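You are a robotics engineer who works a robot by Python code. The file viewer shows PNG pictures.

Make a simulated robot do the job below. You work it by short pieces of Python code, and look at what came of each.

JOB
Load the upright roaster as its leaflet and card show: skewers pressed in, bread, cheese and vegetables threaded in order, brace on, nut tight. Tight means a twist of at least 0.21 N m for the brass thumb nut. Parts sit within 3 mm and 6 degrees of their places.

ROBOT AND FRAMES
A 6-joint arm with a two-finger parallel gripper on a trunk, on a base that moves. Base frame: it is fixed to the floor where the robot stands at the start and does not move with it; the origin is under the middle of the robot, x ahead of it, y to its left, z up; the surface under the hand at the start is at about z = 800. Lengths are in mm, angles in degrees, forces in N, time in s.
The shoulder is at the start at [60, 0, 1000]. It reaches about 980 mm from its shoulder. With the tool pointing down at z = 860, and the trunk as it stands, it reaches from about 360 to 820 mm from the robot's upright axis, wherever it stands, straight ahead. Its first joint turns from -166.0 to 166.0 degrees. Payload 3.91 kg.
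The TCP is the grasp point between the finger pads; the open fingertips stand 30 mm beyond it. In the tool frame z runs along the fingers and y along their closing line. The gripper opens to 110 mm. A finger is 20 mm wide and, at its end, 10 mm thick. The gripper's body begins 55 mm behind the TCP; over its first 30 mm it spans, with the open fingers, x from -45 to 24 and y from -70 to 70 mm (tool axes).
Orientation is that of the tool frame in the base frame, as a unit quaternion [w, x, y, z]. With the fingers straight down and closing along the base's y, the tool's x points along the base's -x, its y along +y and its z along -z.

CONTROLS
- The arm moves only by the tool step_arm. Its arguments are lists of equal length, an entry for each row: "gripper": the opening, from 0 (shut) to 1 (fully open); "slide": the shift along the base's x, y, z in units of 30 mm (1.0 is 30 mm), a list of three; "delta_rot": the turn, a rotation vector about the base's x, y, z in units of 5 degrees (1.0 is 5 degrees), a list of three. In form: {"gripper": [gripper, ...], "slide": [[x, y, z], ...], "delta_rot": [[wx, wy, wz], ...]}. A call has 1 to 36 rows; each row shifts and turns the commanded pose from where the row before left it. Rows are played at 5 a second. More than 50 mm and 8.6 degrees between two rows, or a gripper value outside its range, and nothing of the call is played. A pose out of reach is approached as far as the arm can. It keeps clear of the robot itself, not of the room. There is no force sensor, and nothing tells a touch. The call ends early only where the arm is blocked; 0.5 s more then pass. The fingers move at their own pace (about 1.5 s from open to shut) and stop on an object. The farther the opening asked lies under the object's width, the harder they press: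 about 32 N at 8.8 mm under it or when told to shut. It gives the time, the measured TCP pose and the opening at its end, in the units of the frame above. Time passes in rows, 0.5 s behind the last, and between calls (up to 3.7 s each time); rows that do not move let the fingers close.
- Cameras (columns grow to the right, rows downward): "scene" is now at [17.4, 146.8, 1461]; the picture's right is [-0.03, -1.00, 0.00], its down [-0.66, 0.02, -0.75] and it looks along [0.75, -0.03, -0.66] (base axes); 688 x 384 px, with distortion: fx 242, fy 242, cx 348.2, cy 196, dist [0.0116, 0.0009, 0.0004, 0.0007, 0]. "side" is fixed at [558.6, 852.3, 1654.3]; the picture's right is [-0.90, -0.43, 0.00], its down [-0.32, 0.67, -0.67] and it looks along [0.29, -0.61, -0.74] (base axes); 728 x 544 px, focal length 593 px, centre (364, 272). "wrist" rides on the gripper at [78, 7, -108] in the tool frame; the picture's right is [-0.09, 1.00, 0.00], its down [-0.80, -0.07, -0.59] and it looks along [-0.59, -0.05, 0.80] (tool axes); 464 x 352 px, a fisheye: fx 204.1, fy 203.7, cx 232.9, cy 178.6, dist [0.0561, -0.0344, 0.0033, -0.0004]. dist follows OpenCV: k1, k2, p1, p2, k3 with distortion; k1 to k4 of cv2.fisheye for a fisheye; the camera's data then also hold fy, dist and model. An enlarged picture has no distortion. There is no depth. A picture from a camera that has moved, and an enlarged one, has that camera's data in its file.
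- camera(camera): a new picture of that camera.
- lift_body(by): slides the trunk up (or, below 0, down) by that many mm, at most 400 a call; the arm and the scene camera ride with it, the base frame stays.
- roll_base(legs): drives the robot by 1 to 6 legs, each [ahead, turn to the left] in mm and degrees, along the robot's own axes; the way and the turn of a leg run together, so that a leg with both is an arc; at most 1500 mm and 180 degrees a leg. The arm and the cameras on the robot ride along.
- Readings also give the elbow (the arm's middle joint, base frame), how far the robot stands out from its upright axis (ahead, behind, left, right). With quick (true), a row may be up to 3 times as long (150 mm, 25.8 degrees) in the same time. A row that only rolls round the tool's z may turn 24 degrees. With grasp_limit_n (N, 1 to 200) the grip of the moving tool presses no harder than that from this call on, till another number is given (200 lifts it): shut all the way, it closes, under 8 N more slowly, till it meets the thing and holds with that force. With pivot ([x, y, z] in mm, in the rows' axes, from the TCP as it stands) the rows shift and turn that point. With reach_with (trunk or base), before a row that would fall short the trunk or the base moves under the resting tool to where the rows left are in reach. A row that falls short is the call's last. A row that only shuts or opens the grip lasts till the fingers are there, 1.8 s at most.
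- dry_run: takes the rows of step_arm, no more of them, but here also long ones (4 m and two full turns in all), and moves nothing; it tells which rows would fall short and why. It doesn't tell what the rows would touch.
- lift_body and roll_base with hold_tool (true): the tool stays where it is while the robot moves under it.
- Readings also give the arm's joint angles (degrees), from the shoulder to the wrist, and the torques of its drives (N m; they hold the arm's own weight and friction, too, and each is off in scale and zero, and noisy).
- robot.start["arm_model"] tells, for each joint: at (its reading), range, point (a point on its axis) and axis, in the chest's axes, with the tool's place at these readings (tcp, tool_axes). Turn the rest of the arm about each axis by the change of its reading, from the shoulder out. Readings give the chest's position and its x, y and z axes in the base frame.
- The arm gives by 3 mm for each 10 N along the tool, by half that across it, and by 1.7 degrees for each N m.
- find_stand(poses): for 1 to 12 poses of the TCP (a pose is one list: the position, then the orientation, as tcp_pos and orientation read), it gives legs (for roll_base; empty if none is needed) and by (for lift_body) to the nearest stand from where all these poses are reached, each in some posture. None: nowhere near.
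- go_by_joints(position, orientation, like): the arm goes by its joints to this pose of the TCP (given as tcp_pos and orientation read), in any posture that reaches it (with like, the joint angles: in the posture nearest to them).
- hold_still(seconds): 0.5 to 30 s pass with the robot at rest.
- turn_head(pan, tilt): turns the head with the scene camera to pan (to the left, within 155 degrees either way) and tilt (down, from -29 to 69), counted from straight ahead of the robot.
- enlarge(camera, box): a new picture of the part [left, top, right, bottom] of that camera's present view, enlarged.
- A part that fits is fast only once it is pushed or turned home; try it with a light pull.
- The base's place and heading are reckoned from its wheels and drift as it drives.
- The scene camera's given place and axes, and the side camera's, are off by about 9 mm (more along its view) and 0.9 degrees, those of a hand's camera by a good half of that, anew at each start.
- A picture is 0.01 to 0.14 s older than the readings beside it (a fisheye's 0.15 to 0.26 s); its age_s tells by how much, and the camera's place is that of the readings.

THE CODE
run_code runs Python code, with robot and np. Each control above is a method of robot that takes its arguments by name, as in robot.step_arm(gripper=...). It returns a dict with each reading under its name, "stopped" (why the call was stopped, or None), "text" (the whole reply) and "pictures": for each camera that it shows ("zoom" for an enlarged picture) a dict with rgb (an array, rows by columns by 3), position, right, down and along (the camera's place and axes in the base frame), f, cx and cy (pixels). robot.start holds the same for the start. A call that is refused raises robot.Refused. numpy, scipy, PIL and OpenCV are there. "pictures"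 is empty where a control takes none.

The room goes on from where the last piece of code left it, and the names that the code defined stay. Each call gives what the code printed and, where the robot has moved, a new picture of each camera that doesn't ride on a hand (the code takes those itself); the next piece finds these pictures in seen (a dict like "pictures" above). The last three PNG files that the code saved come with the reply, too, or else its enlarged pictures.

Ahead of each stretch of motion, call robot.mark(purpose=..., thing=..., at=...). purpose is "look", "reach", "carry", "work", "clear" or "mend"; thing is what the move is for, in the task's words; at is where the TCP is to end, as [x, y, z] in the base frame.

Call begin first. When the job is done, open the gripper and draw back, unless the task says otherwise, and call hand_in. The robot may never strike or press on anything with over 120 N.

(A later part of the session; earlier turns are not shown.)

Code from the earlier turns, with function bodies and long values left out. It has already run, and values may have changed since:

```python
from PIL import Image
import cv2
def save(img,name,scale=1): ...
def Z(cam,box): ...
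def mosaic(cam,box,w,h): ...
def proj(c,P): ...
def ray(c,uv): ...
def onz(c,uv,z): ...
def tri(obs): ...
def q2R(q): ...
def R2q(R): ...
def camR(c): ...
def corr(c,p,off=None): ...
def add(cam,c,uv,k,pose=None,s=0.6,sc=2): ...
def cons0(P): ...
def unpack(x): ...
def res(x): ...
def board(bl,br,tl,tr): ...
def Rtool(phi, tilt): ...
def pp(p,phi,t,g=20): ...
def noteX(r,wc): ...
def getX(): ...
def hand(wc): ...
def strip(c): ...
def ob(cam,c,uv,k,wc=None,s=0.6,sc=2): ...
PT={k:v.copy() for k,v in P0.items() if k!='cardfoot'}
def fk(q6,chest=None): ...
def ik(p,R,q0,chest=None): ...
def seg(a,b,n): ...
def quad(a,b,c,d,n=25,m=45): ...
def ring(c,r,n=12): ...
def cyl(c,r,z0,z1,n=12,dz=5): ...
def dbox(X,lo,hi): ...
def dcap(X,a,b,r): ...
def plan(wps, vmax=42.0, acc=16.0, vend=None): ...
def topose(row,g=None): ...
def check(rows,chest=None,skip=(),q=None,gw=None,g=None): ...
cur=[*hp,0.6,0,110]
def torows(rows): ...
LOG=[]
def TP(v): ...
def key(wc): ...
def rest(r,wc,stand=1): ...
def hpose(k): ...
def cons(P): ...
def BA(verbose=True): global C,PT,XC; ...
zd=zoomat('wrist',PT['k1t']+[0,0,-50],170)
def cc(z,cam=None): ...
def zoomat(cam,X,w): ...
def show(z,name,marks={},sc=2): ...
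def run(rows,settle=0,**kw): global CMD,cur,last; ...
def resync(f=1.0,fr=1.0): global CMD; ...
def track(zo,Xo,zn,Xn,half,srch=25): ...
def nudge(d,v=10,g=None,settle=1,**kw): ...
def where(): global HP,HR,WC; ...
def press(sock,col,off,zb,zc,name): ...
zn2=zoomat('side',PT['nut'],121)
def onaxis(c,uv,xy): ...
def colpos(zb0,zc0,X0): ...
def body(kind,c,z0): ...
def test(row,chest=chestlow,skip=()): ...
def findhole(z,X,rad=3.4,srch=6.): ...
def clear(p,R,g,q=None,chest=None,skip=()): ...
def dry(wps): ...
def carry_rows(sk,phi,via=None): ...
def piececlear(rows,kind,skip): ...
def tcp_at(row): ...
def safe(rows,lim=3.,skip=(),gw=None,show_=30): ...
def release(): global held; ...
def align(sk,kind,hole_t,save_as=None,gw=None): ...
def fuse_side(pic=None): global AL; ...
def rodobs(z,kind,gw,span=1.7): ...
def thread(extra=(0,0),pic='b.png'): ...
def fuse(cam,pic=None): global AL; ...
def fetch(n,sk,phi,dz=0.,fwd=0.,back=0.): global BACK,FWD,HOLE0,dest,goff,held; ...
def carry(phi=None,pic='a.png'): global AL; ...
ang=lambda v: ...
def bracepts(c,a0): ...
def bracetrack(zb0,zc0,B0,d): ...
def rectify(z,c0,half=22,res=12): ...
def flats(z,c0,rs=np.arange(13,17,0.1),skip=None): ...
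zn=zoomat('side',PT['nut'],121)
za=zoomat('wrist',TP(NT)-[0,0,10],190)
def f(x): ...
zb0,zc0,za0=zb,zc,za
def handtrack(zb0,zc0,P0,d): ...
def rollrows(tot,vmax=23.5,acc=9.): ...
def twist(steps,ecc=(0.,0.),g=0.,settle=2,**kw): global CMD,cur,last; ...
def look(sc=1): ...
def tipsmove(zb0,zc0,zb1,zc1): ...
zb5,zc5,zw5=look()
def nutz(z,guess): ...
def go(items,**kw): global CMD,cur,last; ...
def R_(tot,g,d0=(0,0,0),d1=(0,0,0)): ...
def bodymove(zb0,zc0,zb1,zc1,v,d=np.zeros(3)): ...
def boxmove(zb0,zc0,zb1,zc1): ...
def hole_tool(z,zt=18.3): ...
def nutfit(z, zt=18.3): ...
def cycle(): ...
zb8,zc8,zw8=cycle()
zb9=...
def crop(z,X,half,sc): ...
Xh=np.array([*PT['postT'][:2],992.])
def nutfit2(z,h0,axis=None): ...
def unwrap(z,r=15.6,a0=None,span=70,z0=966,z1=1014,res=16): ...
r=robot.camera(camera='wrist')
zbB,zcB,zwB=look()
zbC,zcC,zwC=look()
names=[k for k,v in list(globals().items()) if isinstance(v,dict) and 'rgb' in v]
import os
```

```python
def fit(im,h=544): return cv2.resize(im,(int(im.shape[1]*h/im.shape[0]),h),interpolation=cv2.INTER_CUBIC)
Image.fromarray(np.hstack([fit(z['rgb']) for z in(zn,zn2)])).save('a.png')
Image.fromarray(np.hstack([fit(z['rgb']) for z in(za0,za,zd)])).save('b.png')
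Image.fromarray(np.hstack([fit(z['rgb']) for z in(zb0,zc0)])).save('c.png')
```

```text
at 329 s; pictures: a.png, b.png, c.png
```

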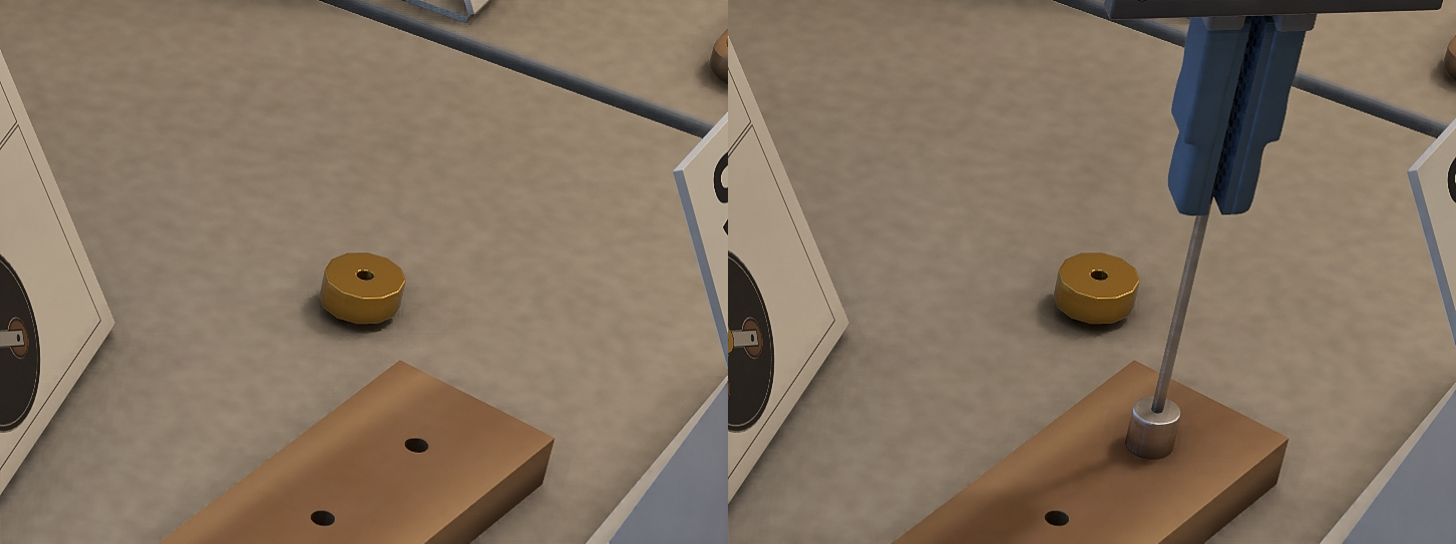

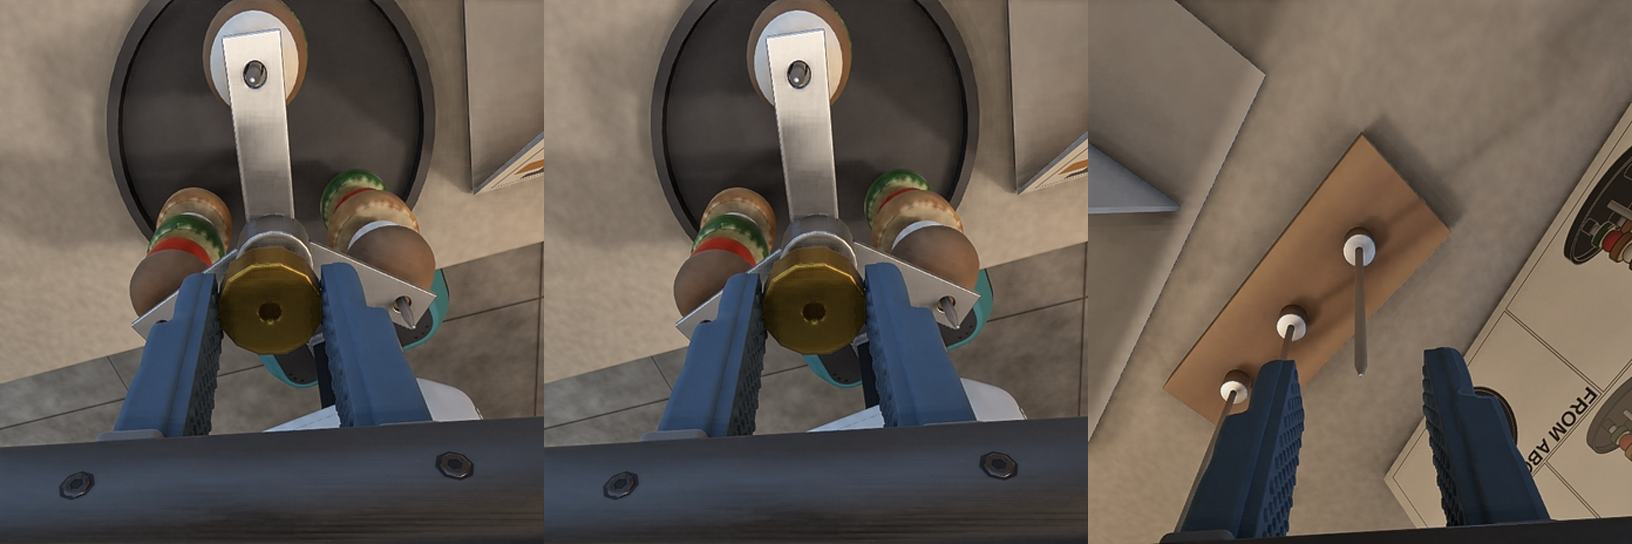

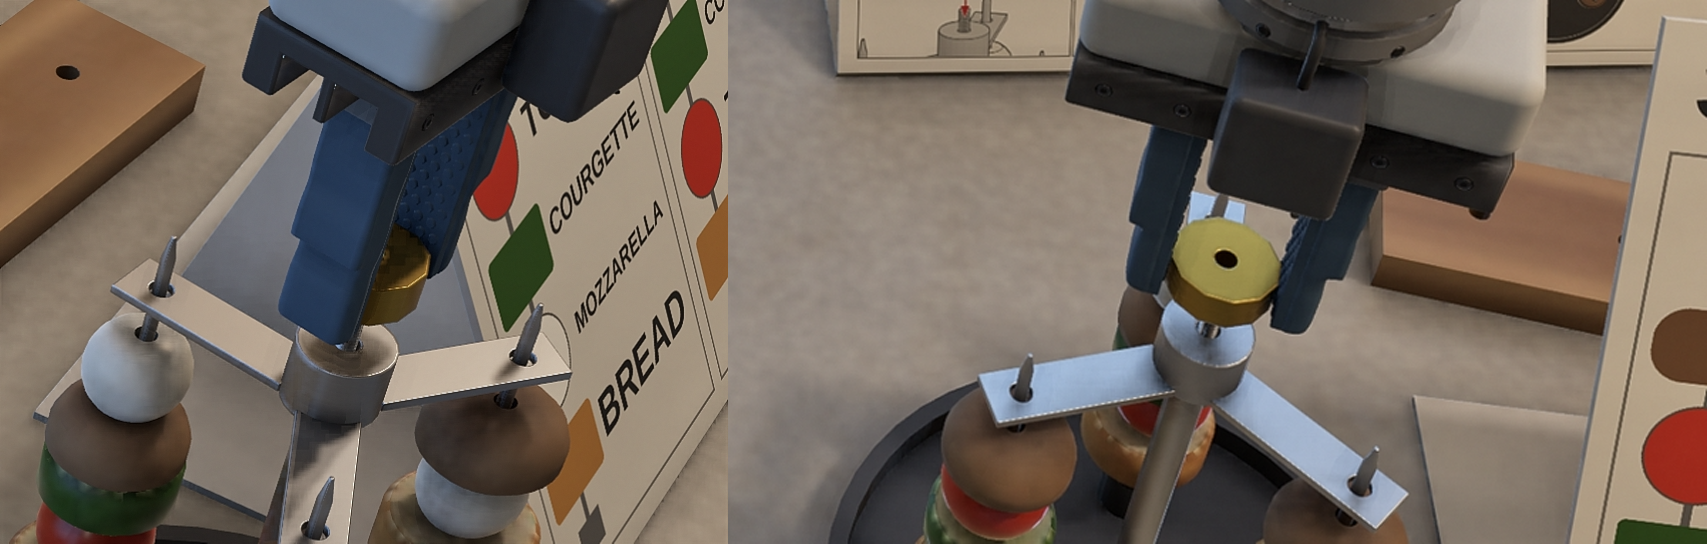

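```python
for k,v in list(globals().items()):
    try:
        a=np.array(v,float)
        if a.ndim==1 and a.size in(3,4,6,8) and abs(a[0]-791)<15 and abs(a[1]+367)<15: print(k,a)
    except Exception: pass
for L in LOG[-26:-14]: print(np.round(L[0][0],1),np.round(L[1],1),L[3][6])
import linecache
ks=[k for k in linecache.cache if k.startswith('code')];print(ks[-22:])
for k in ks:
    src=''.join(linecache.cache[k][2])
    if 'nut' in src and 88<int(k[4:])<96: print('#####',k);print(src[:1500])
im=zn['rgb'][225:345,290:440];Image.fromarray(cv2.resize(np.clip((im/255.)**0.6*255,0,255).astype(np.uint8),None,fx=7,fy=7,interpolation=cv2.INTER_CUBIC)).save('a.png')
```

```text
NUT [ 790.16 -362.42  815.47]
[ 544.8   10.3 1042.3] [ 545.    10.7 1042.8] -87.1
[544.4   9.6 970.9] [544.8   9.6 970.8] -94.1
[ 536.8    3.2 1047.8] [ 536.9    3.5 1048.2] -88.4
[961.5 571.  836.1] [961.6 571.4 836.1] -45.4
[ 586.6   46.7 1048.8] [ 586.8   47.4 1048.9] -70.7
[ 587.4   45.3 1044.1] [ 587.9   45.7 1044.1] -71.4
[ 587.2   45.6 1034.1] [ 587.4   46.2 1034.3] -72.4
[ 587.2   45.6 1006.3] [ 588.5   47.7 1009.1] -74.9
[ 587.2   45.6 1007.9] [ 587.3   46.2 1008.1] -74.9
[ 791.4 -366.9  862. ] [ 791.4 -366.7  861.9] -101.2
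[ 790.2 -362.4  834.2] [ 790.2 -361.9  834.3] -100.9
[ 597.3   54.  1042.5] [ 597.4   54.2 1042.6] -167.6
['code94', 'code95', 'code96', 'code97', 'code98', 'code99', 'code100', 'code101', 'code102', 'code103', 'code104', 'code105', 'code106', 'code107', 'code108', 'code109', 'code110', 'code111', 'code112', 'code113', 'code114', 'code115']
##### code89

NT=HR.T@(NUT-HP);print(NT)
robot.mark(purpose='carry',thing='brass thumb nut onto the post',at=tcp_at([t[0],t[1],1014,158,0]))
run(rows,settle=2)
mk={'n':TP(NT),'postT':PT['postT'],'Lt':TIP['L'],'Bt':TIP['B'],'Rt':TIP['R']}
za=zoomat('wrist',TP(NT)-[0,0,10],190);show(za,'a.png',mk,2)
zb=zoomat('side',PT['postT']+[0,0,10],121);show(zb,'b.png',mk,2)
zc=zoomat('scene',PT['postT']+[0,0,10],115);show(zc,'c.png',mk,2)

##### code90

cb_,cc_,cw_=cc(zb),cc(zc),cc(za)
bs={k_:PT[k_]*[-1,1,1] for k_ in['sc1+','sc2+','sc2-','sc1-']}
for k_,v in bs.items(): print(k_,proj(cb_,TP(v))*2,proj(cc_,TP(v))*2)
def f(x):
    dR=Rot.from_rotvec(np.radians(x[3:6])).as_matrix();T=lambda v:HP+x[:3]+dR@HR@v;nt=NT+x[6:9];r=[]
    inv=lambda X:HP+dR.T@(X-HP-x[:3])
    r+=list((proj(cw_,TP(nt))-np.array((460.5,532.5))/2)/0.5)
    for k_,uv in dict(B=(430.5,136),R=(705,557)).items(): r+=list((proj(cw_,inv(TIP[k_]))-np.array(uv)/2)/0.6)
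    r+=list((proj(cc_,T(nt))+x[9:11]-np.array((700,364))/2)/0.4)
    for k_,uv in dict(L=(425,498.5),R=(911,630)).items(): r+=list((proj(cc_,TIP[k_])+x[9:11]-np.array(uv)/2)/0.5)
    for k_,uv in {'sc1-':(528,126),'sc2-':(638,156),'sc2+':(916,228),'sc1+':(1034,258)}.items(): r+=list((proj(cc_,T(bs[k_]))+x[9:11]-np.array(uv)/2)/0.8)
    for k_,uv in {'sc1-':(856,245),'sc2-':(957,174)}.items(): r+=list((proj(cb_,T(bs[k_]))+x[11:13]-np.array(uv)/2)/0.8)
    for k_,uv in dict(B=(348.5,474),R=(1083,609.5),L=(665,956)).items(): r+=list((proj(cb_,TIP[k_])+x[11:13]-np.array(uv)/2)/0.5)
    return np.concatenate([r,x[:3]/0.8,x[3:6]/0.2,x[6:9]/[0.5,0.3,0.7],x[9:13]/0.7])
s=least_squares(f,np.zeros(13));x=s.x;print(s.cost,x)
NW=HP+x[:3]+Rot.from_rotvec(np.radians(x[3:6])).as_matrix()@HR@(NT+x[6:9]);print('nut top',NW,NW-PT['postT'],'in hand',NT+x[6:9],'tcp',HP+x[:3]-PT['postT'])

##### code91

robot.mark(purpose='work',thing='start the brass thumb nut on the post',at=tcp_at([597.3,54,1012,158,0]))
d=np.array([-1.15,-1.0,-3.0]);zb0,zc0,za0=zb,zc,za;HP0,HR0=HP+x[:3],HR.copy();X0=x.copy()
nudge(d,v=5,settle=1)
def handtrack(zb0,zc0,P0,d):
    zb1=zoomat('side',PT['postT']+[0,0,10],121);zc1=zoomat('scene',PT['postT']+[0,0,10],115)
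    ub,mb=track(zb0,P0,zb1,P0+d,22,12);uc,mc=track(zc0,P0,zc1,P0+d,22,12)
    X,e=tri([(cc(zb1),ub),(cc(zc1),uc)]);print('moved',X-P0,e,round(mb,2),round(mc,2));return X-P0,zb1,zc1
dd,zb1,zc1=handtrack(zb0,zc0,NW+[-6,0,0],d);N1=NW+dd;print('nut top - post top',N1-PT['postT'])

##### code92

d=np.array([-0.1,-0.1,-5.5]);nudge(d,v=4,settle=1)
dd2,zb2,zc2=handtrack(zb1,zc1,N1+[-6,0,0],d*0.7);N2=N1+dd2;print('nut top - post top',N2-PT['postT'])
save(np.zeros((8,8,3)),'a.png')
at 329 s; pictures: a.png
```

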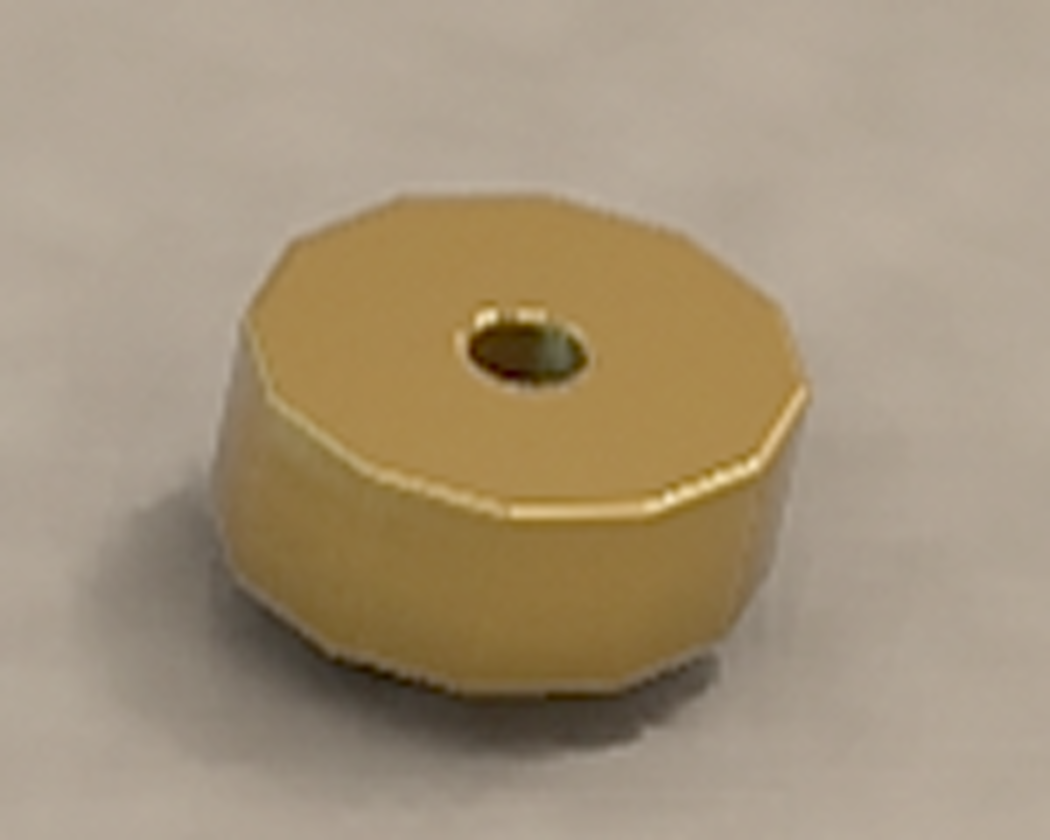

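```python
s=list(cur);s[5]=48.
e=[s[0],s[1]+0,s[2]+130,s[3],0,80.]
rows=plan([s,[s[0],s[1],s[2]+30,s[3],0,55.,0,20],e+[0,35]],acc=10)
print(np.round(rows,1))
safe(rows,skip=('post','brace'),show_=60)
robot.mark(purpose='clear',thing='brass thumb nut',at=tcp_at(e))
run([s]+list(rows),settle=1)
zbD,zcD,zwD=look(2)
print(nutfit2(zcD,2.),nutfit2(zbD,2.))
for n in 'LBR':
    X=np.array([*PT[n+'t'][:2],990.]);u,m=track(zb8,X,zbD,X,8,10);print(n,np.round(u-proj(cc(zbD),X),2),round(m,2))
```

```text
[[ 596.7   52.7 1007.7  109.5    0.    49.2]
 [ 596.7   52.7 1020.9  109.5    0.    52.2]
 [ 596.7   52.7 1039.4  109.5    0.    56.7]
 [ 596.7   52.7 1064.4  109.5    0.    62.9]
 [ 596.7   52.7 1093.2  109.5    0.    70.1]
 [ 596.7   52.7 1114.6  109.5    0.    75.5]
 [ 596.7   52.7 1127.7  109.5    0.    78.8]
 [ 596.7   52.7 1132.7  109.5    0.    80. ]]
   8 rows {'R': (19.5, 'finger', 0), 'L': (46.3, 'finger', 0), 'B': (27.0, 'finger', 0), 'onL12': (52.2, 'finger', 0), 'onB13': (46.3, 'finger', 0), 'onR14': (42.4, 'finger', 0)} 
t 332.9 hand [ 596.78   53.32 1154.86] err [0.09 0.63 0.14] rot [-0.11  0.08 -0.17] grip 79.6 q [10.1, -8.5, 0.0, 119.0, -0.2, 69.6, -118.8] tq [-1.67, -8.9, 0.47, -11.09, 0.15, -0.02, 0.07]
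a.png 
b.png 
c.png 
(array([ 2.21,  0.14, 23.  , 15.46]), np.float64(-6.95)) (array([ 1.71,  0.14, 24.09, 15.02]), np.float64(-8.4))
L [ 0.08 -0.13] 0.89
B [0.12 0.04] 0.99
R [0.16 0.09] 0.98
at 333 s; pictures: scene, side, a.png, b.png, c.png
```

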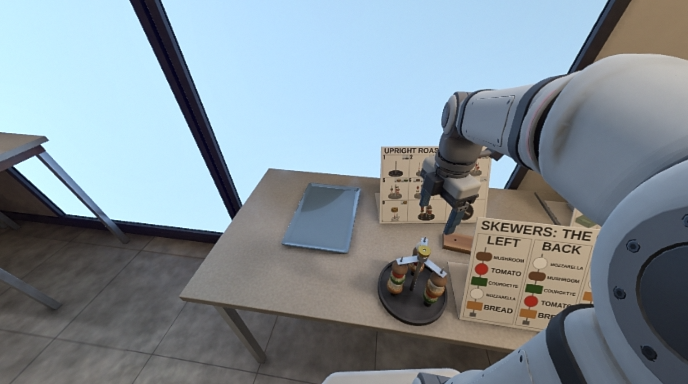

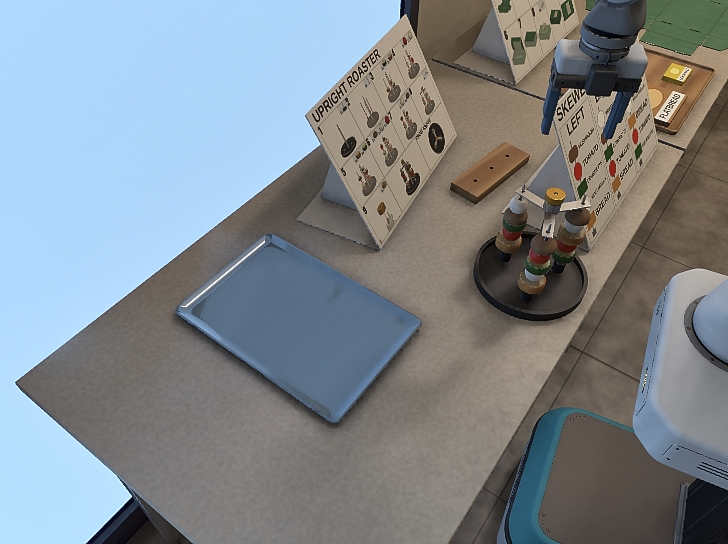

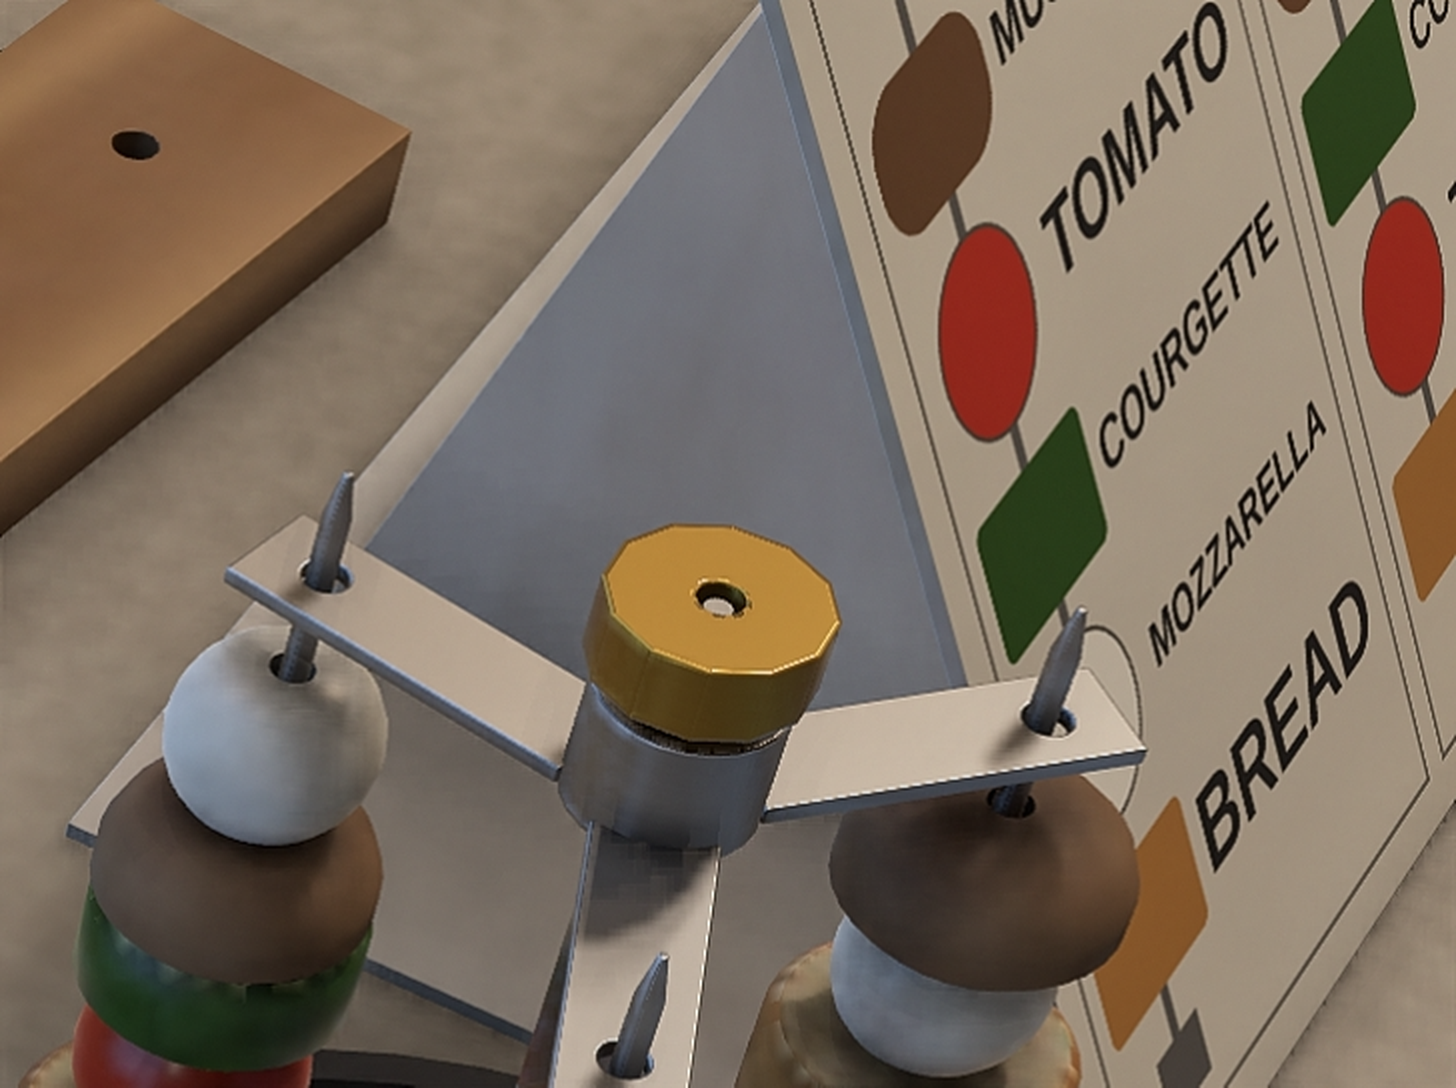

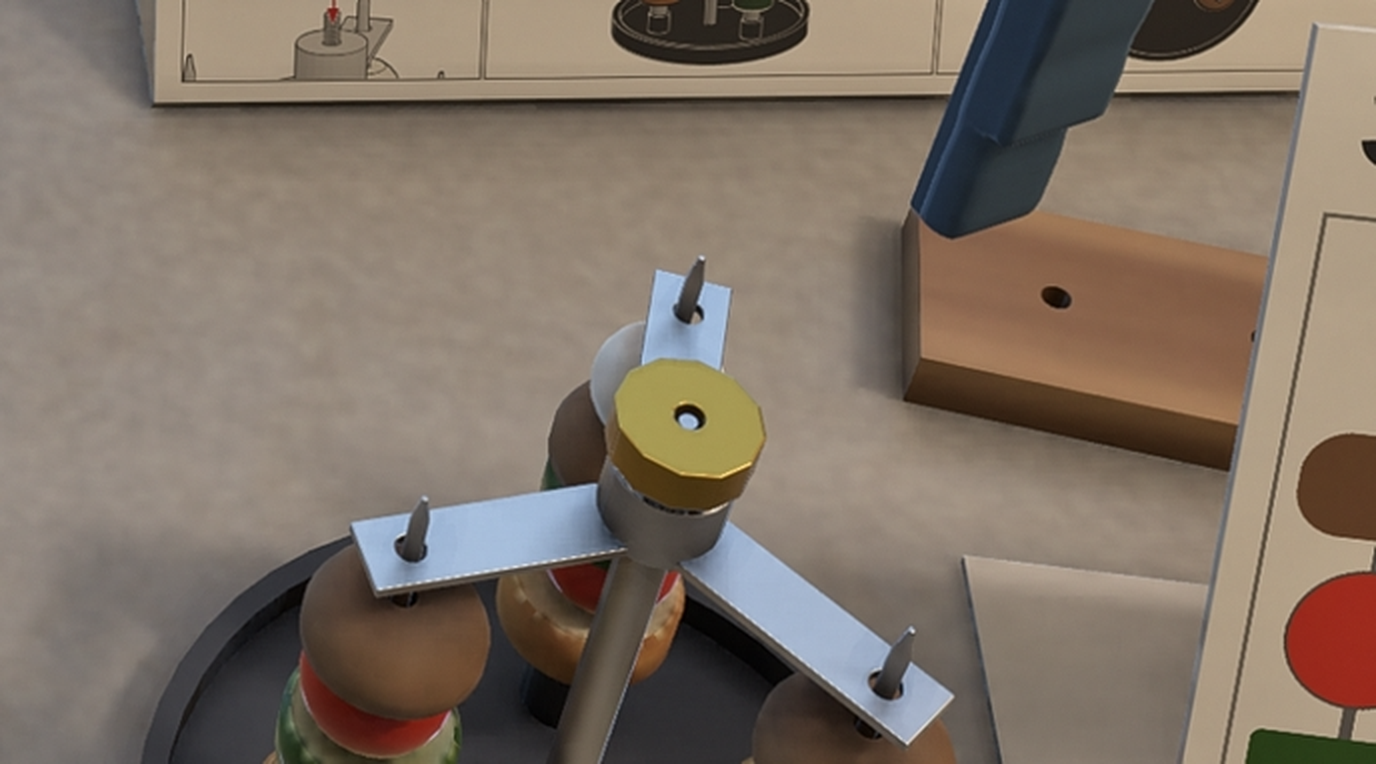

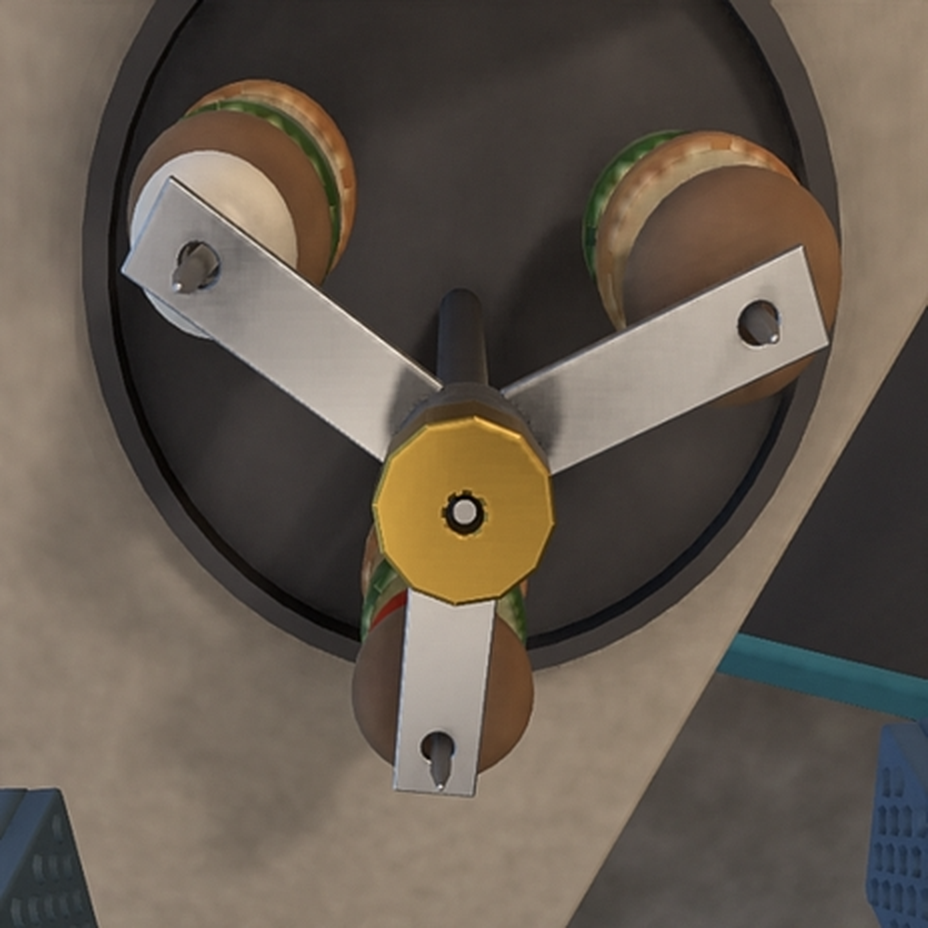

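```python
z1=robot.enlarge(camera='side',box=[455,130,675,330])['pictures']['zoom'];Image.fromarray(fit(z1['rgb'],1100)).save('a.png')
z2=robot.enlarge(camera='scene',box=[360,205,610,345])['pictures']['zoom'];Image.fromarray(fit(z2['rgb'],800)).save('b.png')
z3=robot.enlarge(camera='scene',box=[385,170,500,234])['pictures']['zoom'];Image.fromarray(fit(z3['rgb'],800)).save('c.png')
```

```text
at 333 s; pictures: a.png, b.png, c.png
```

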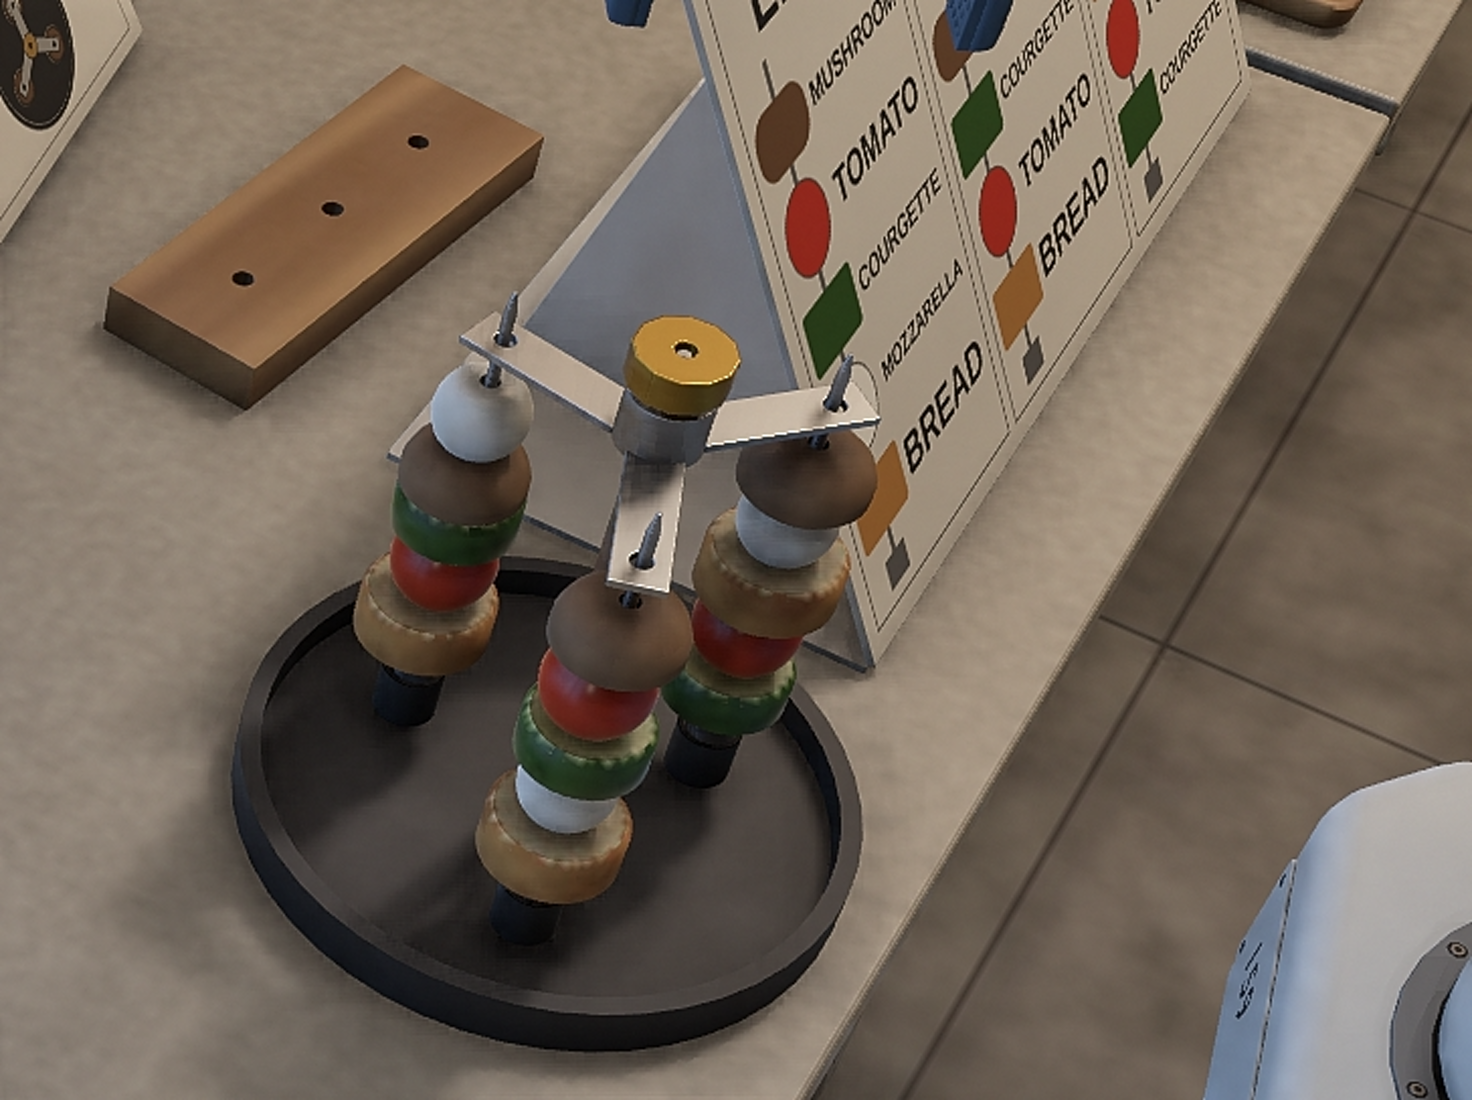

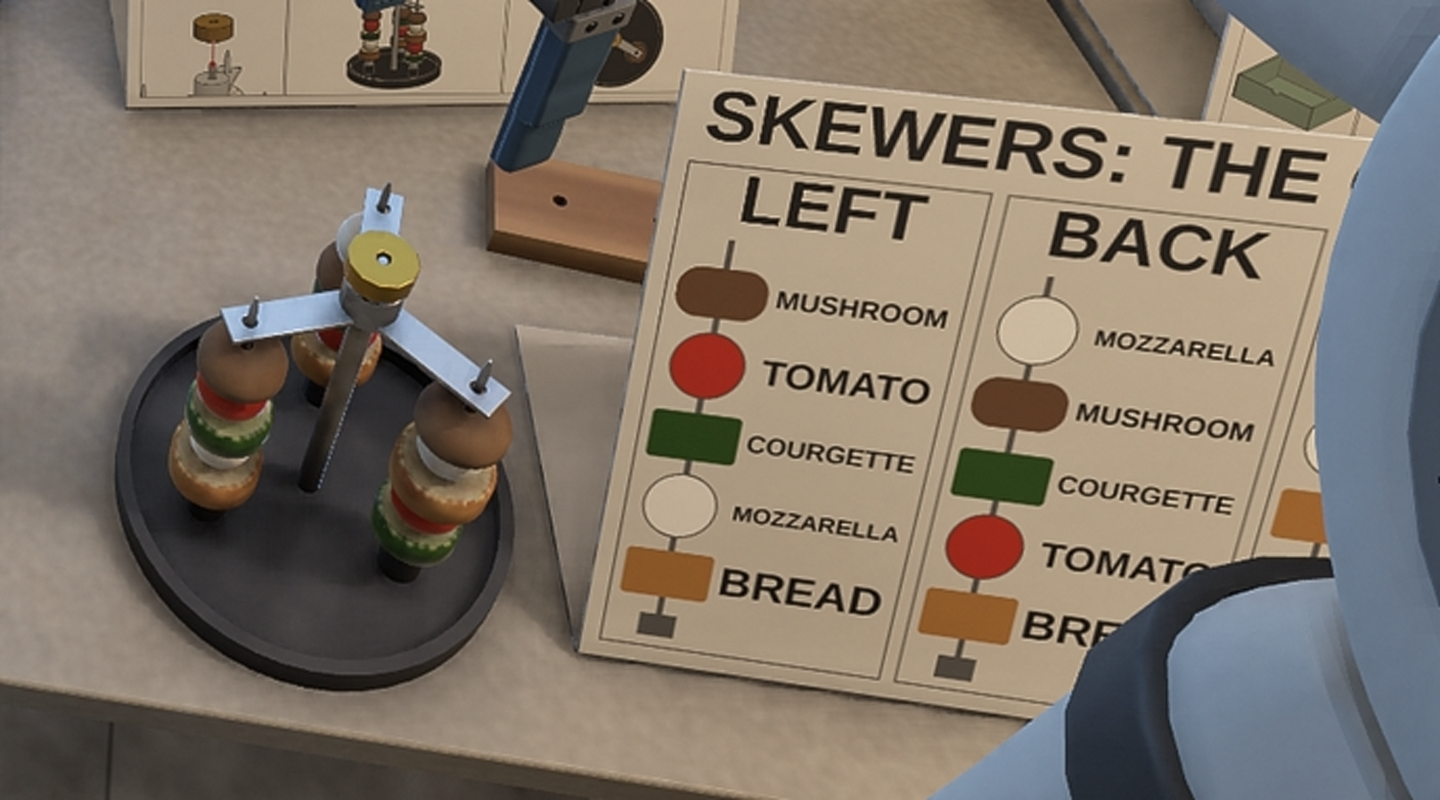

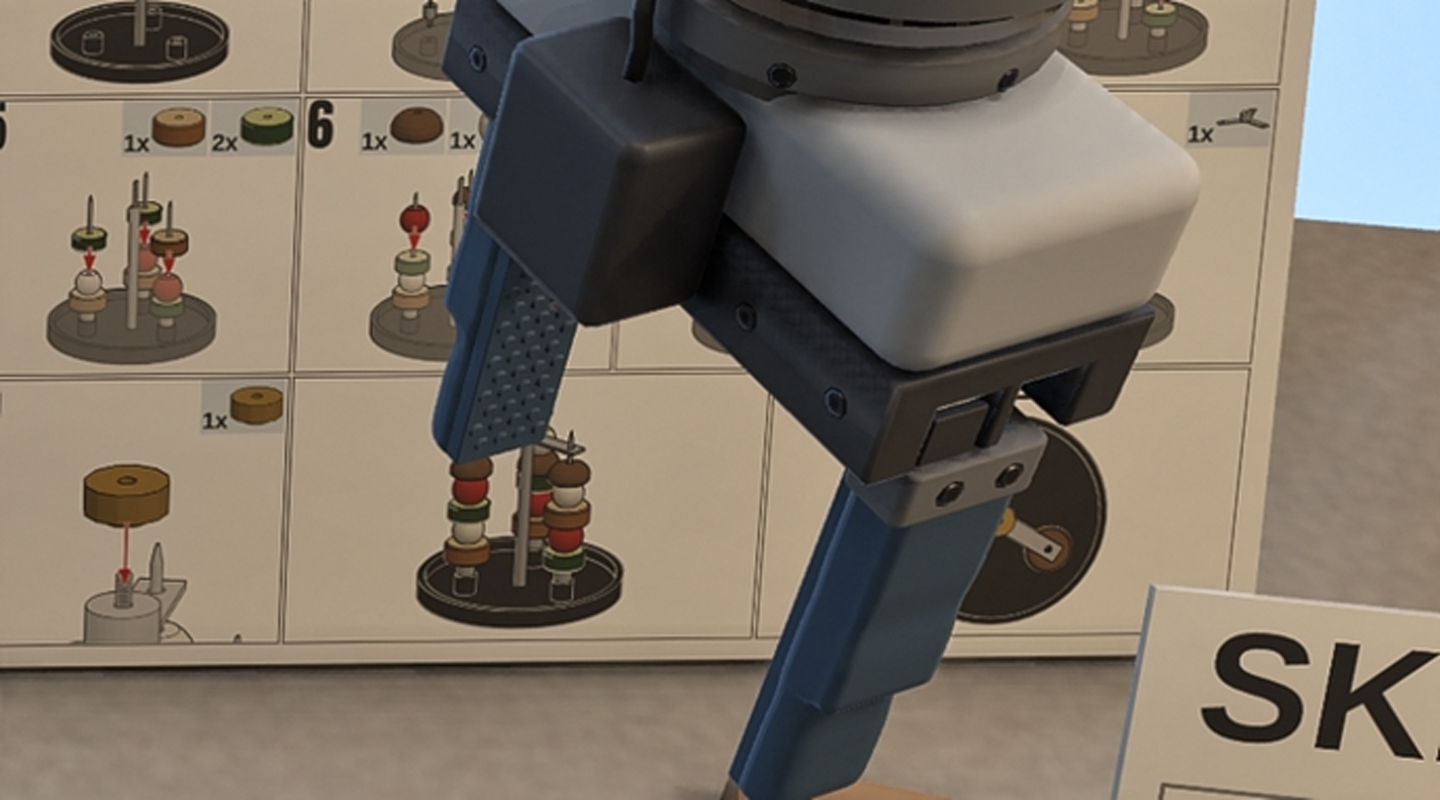

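Request:
hand_in()

```text
Handed in.
```

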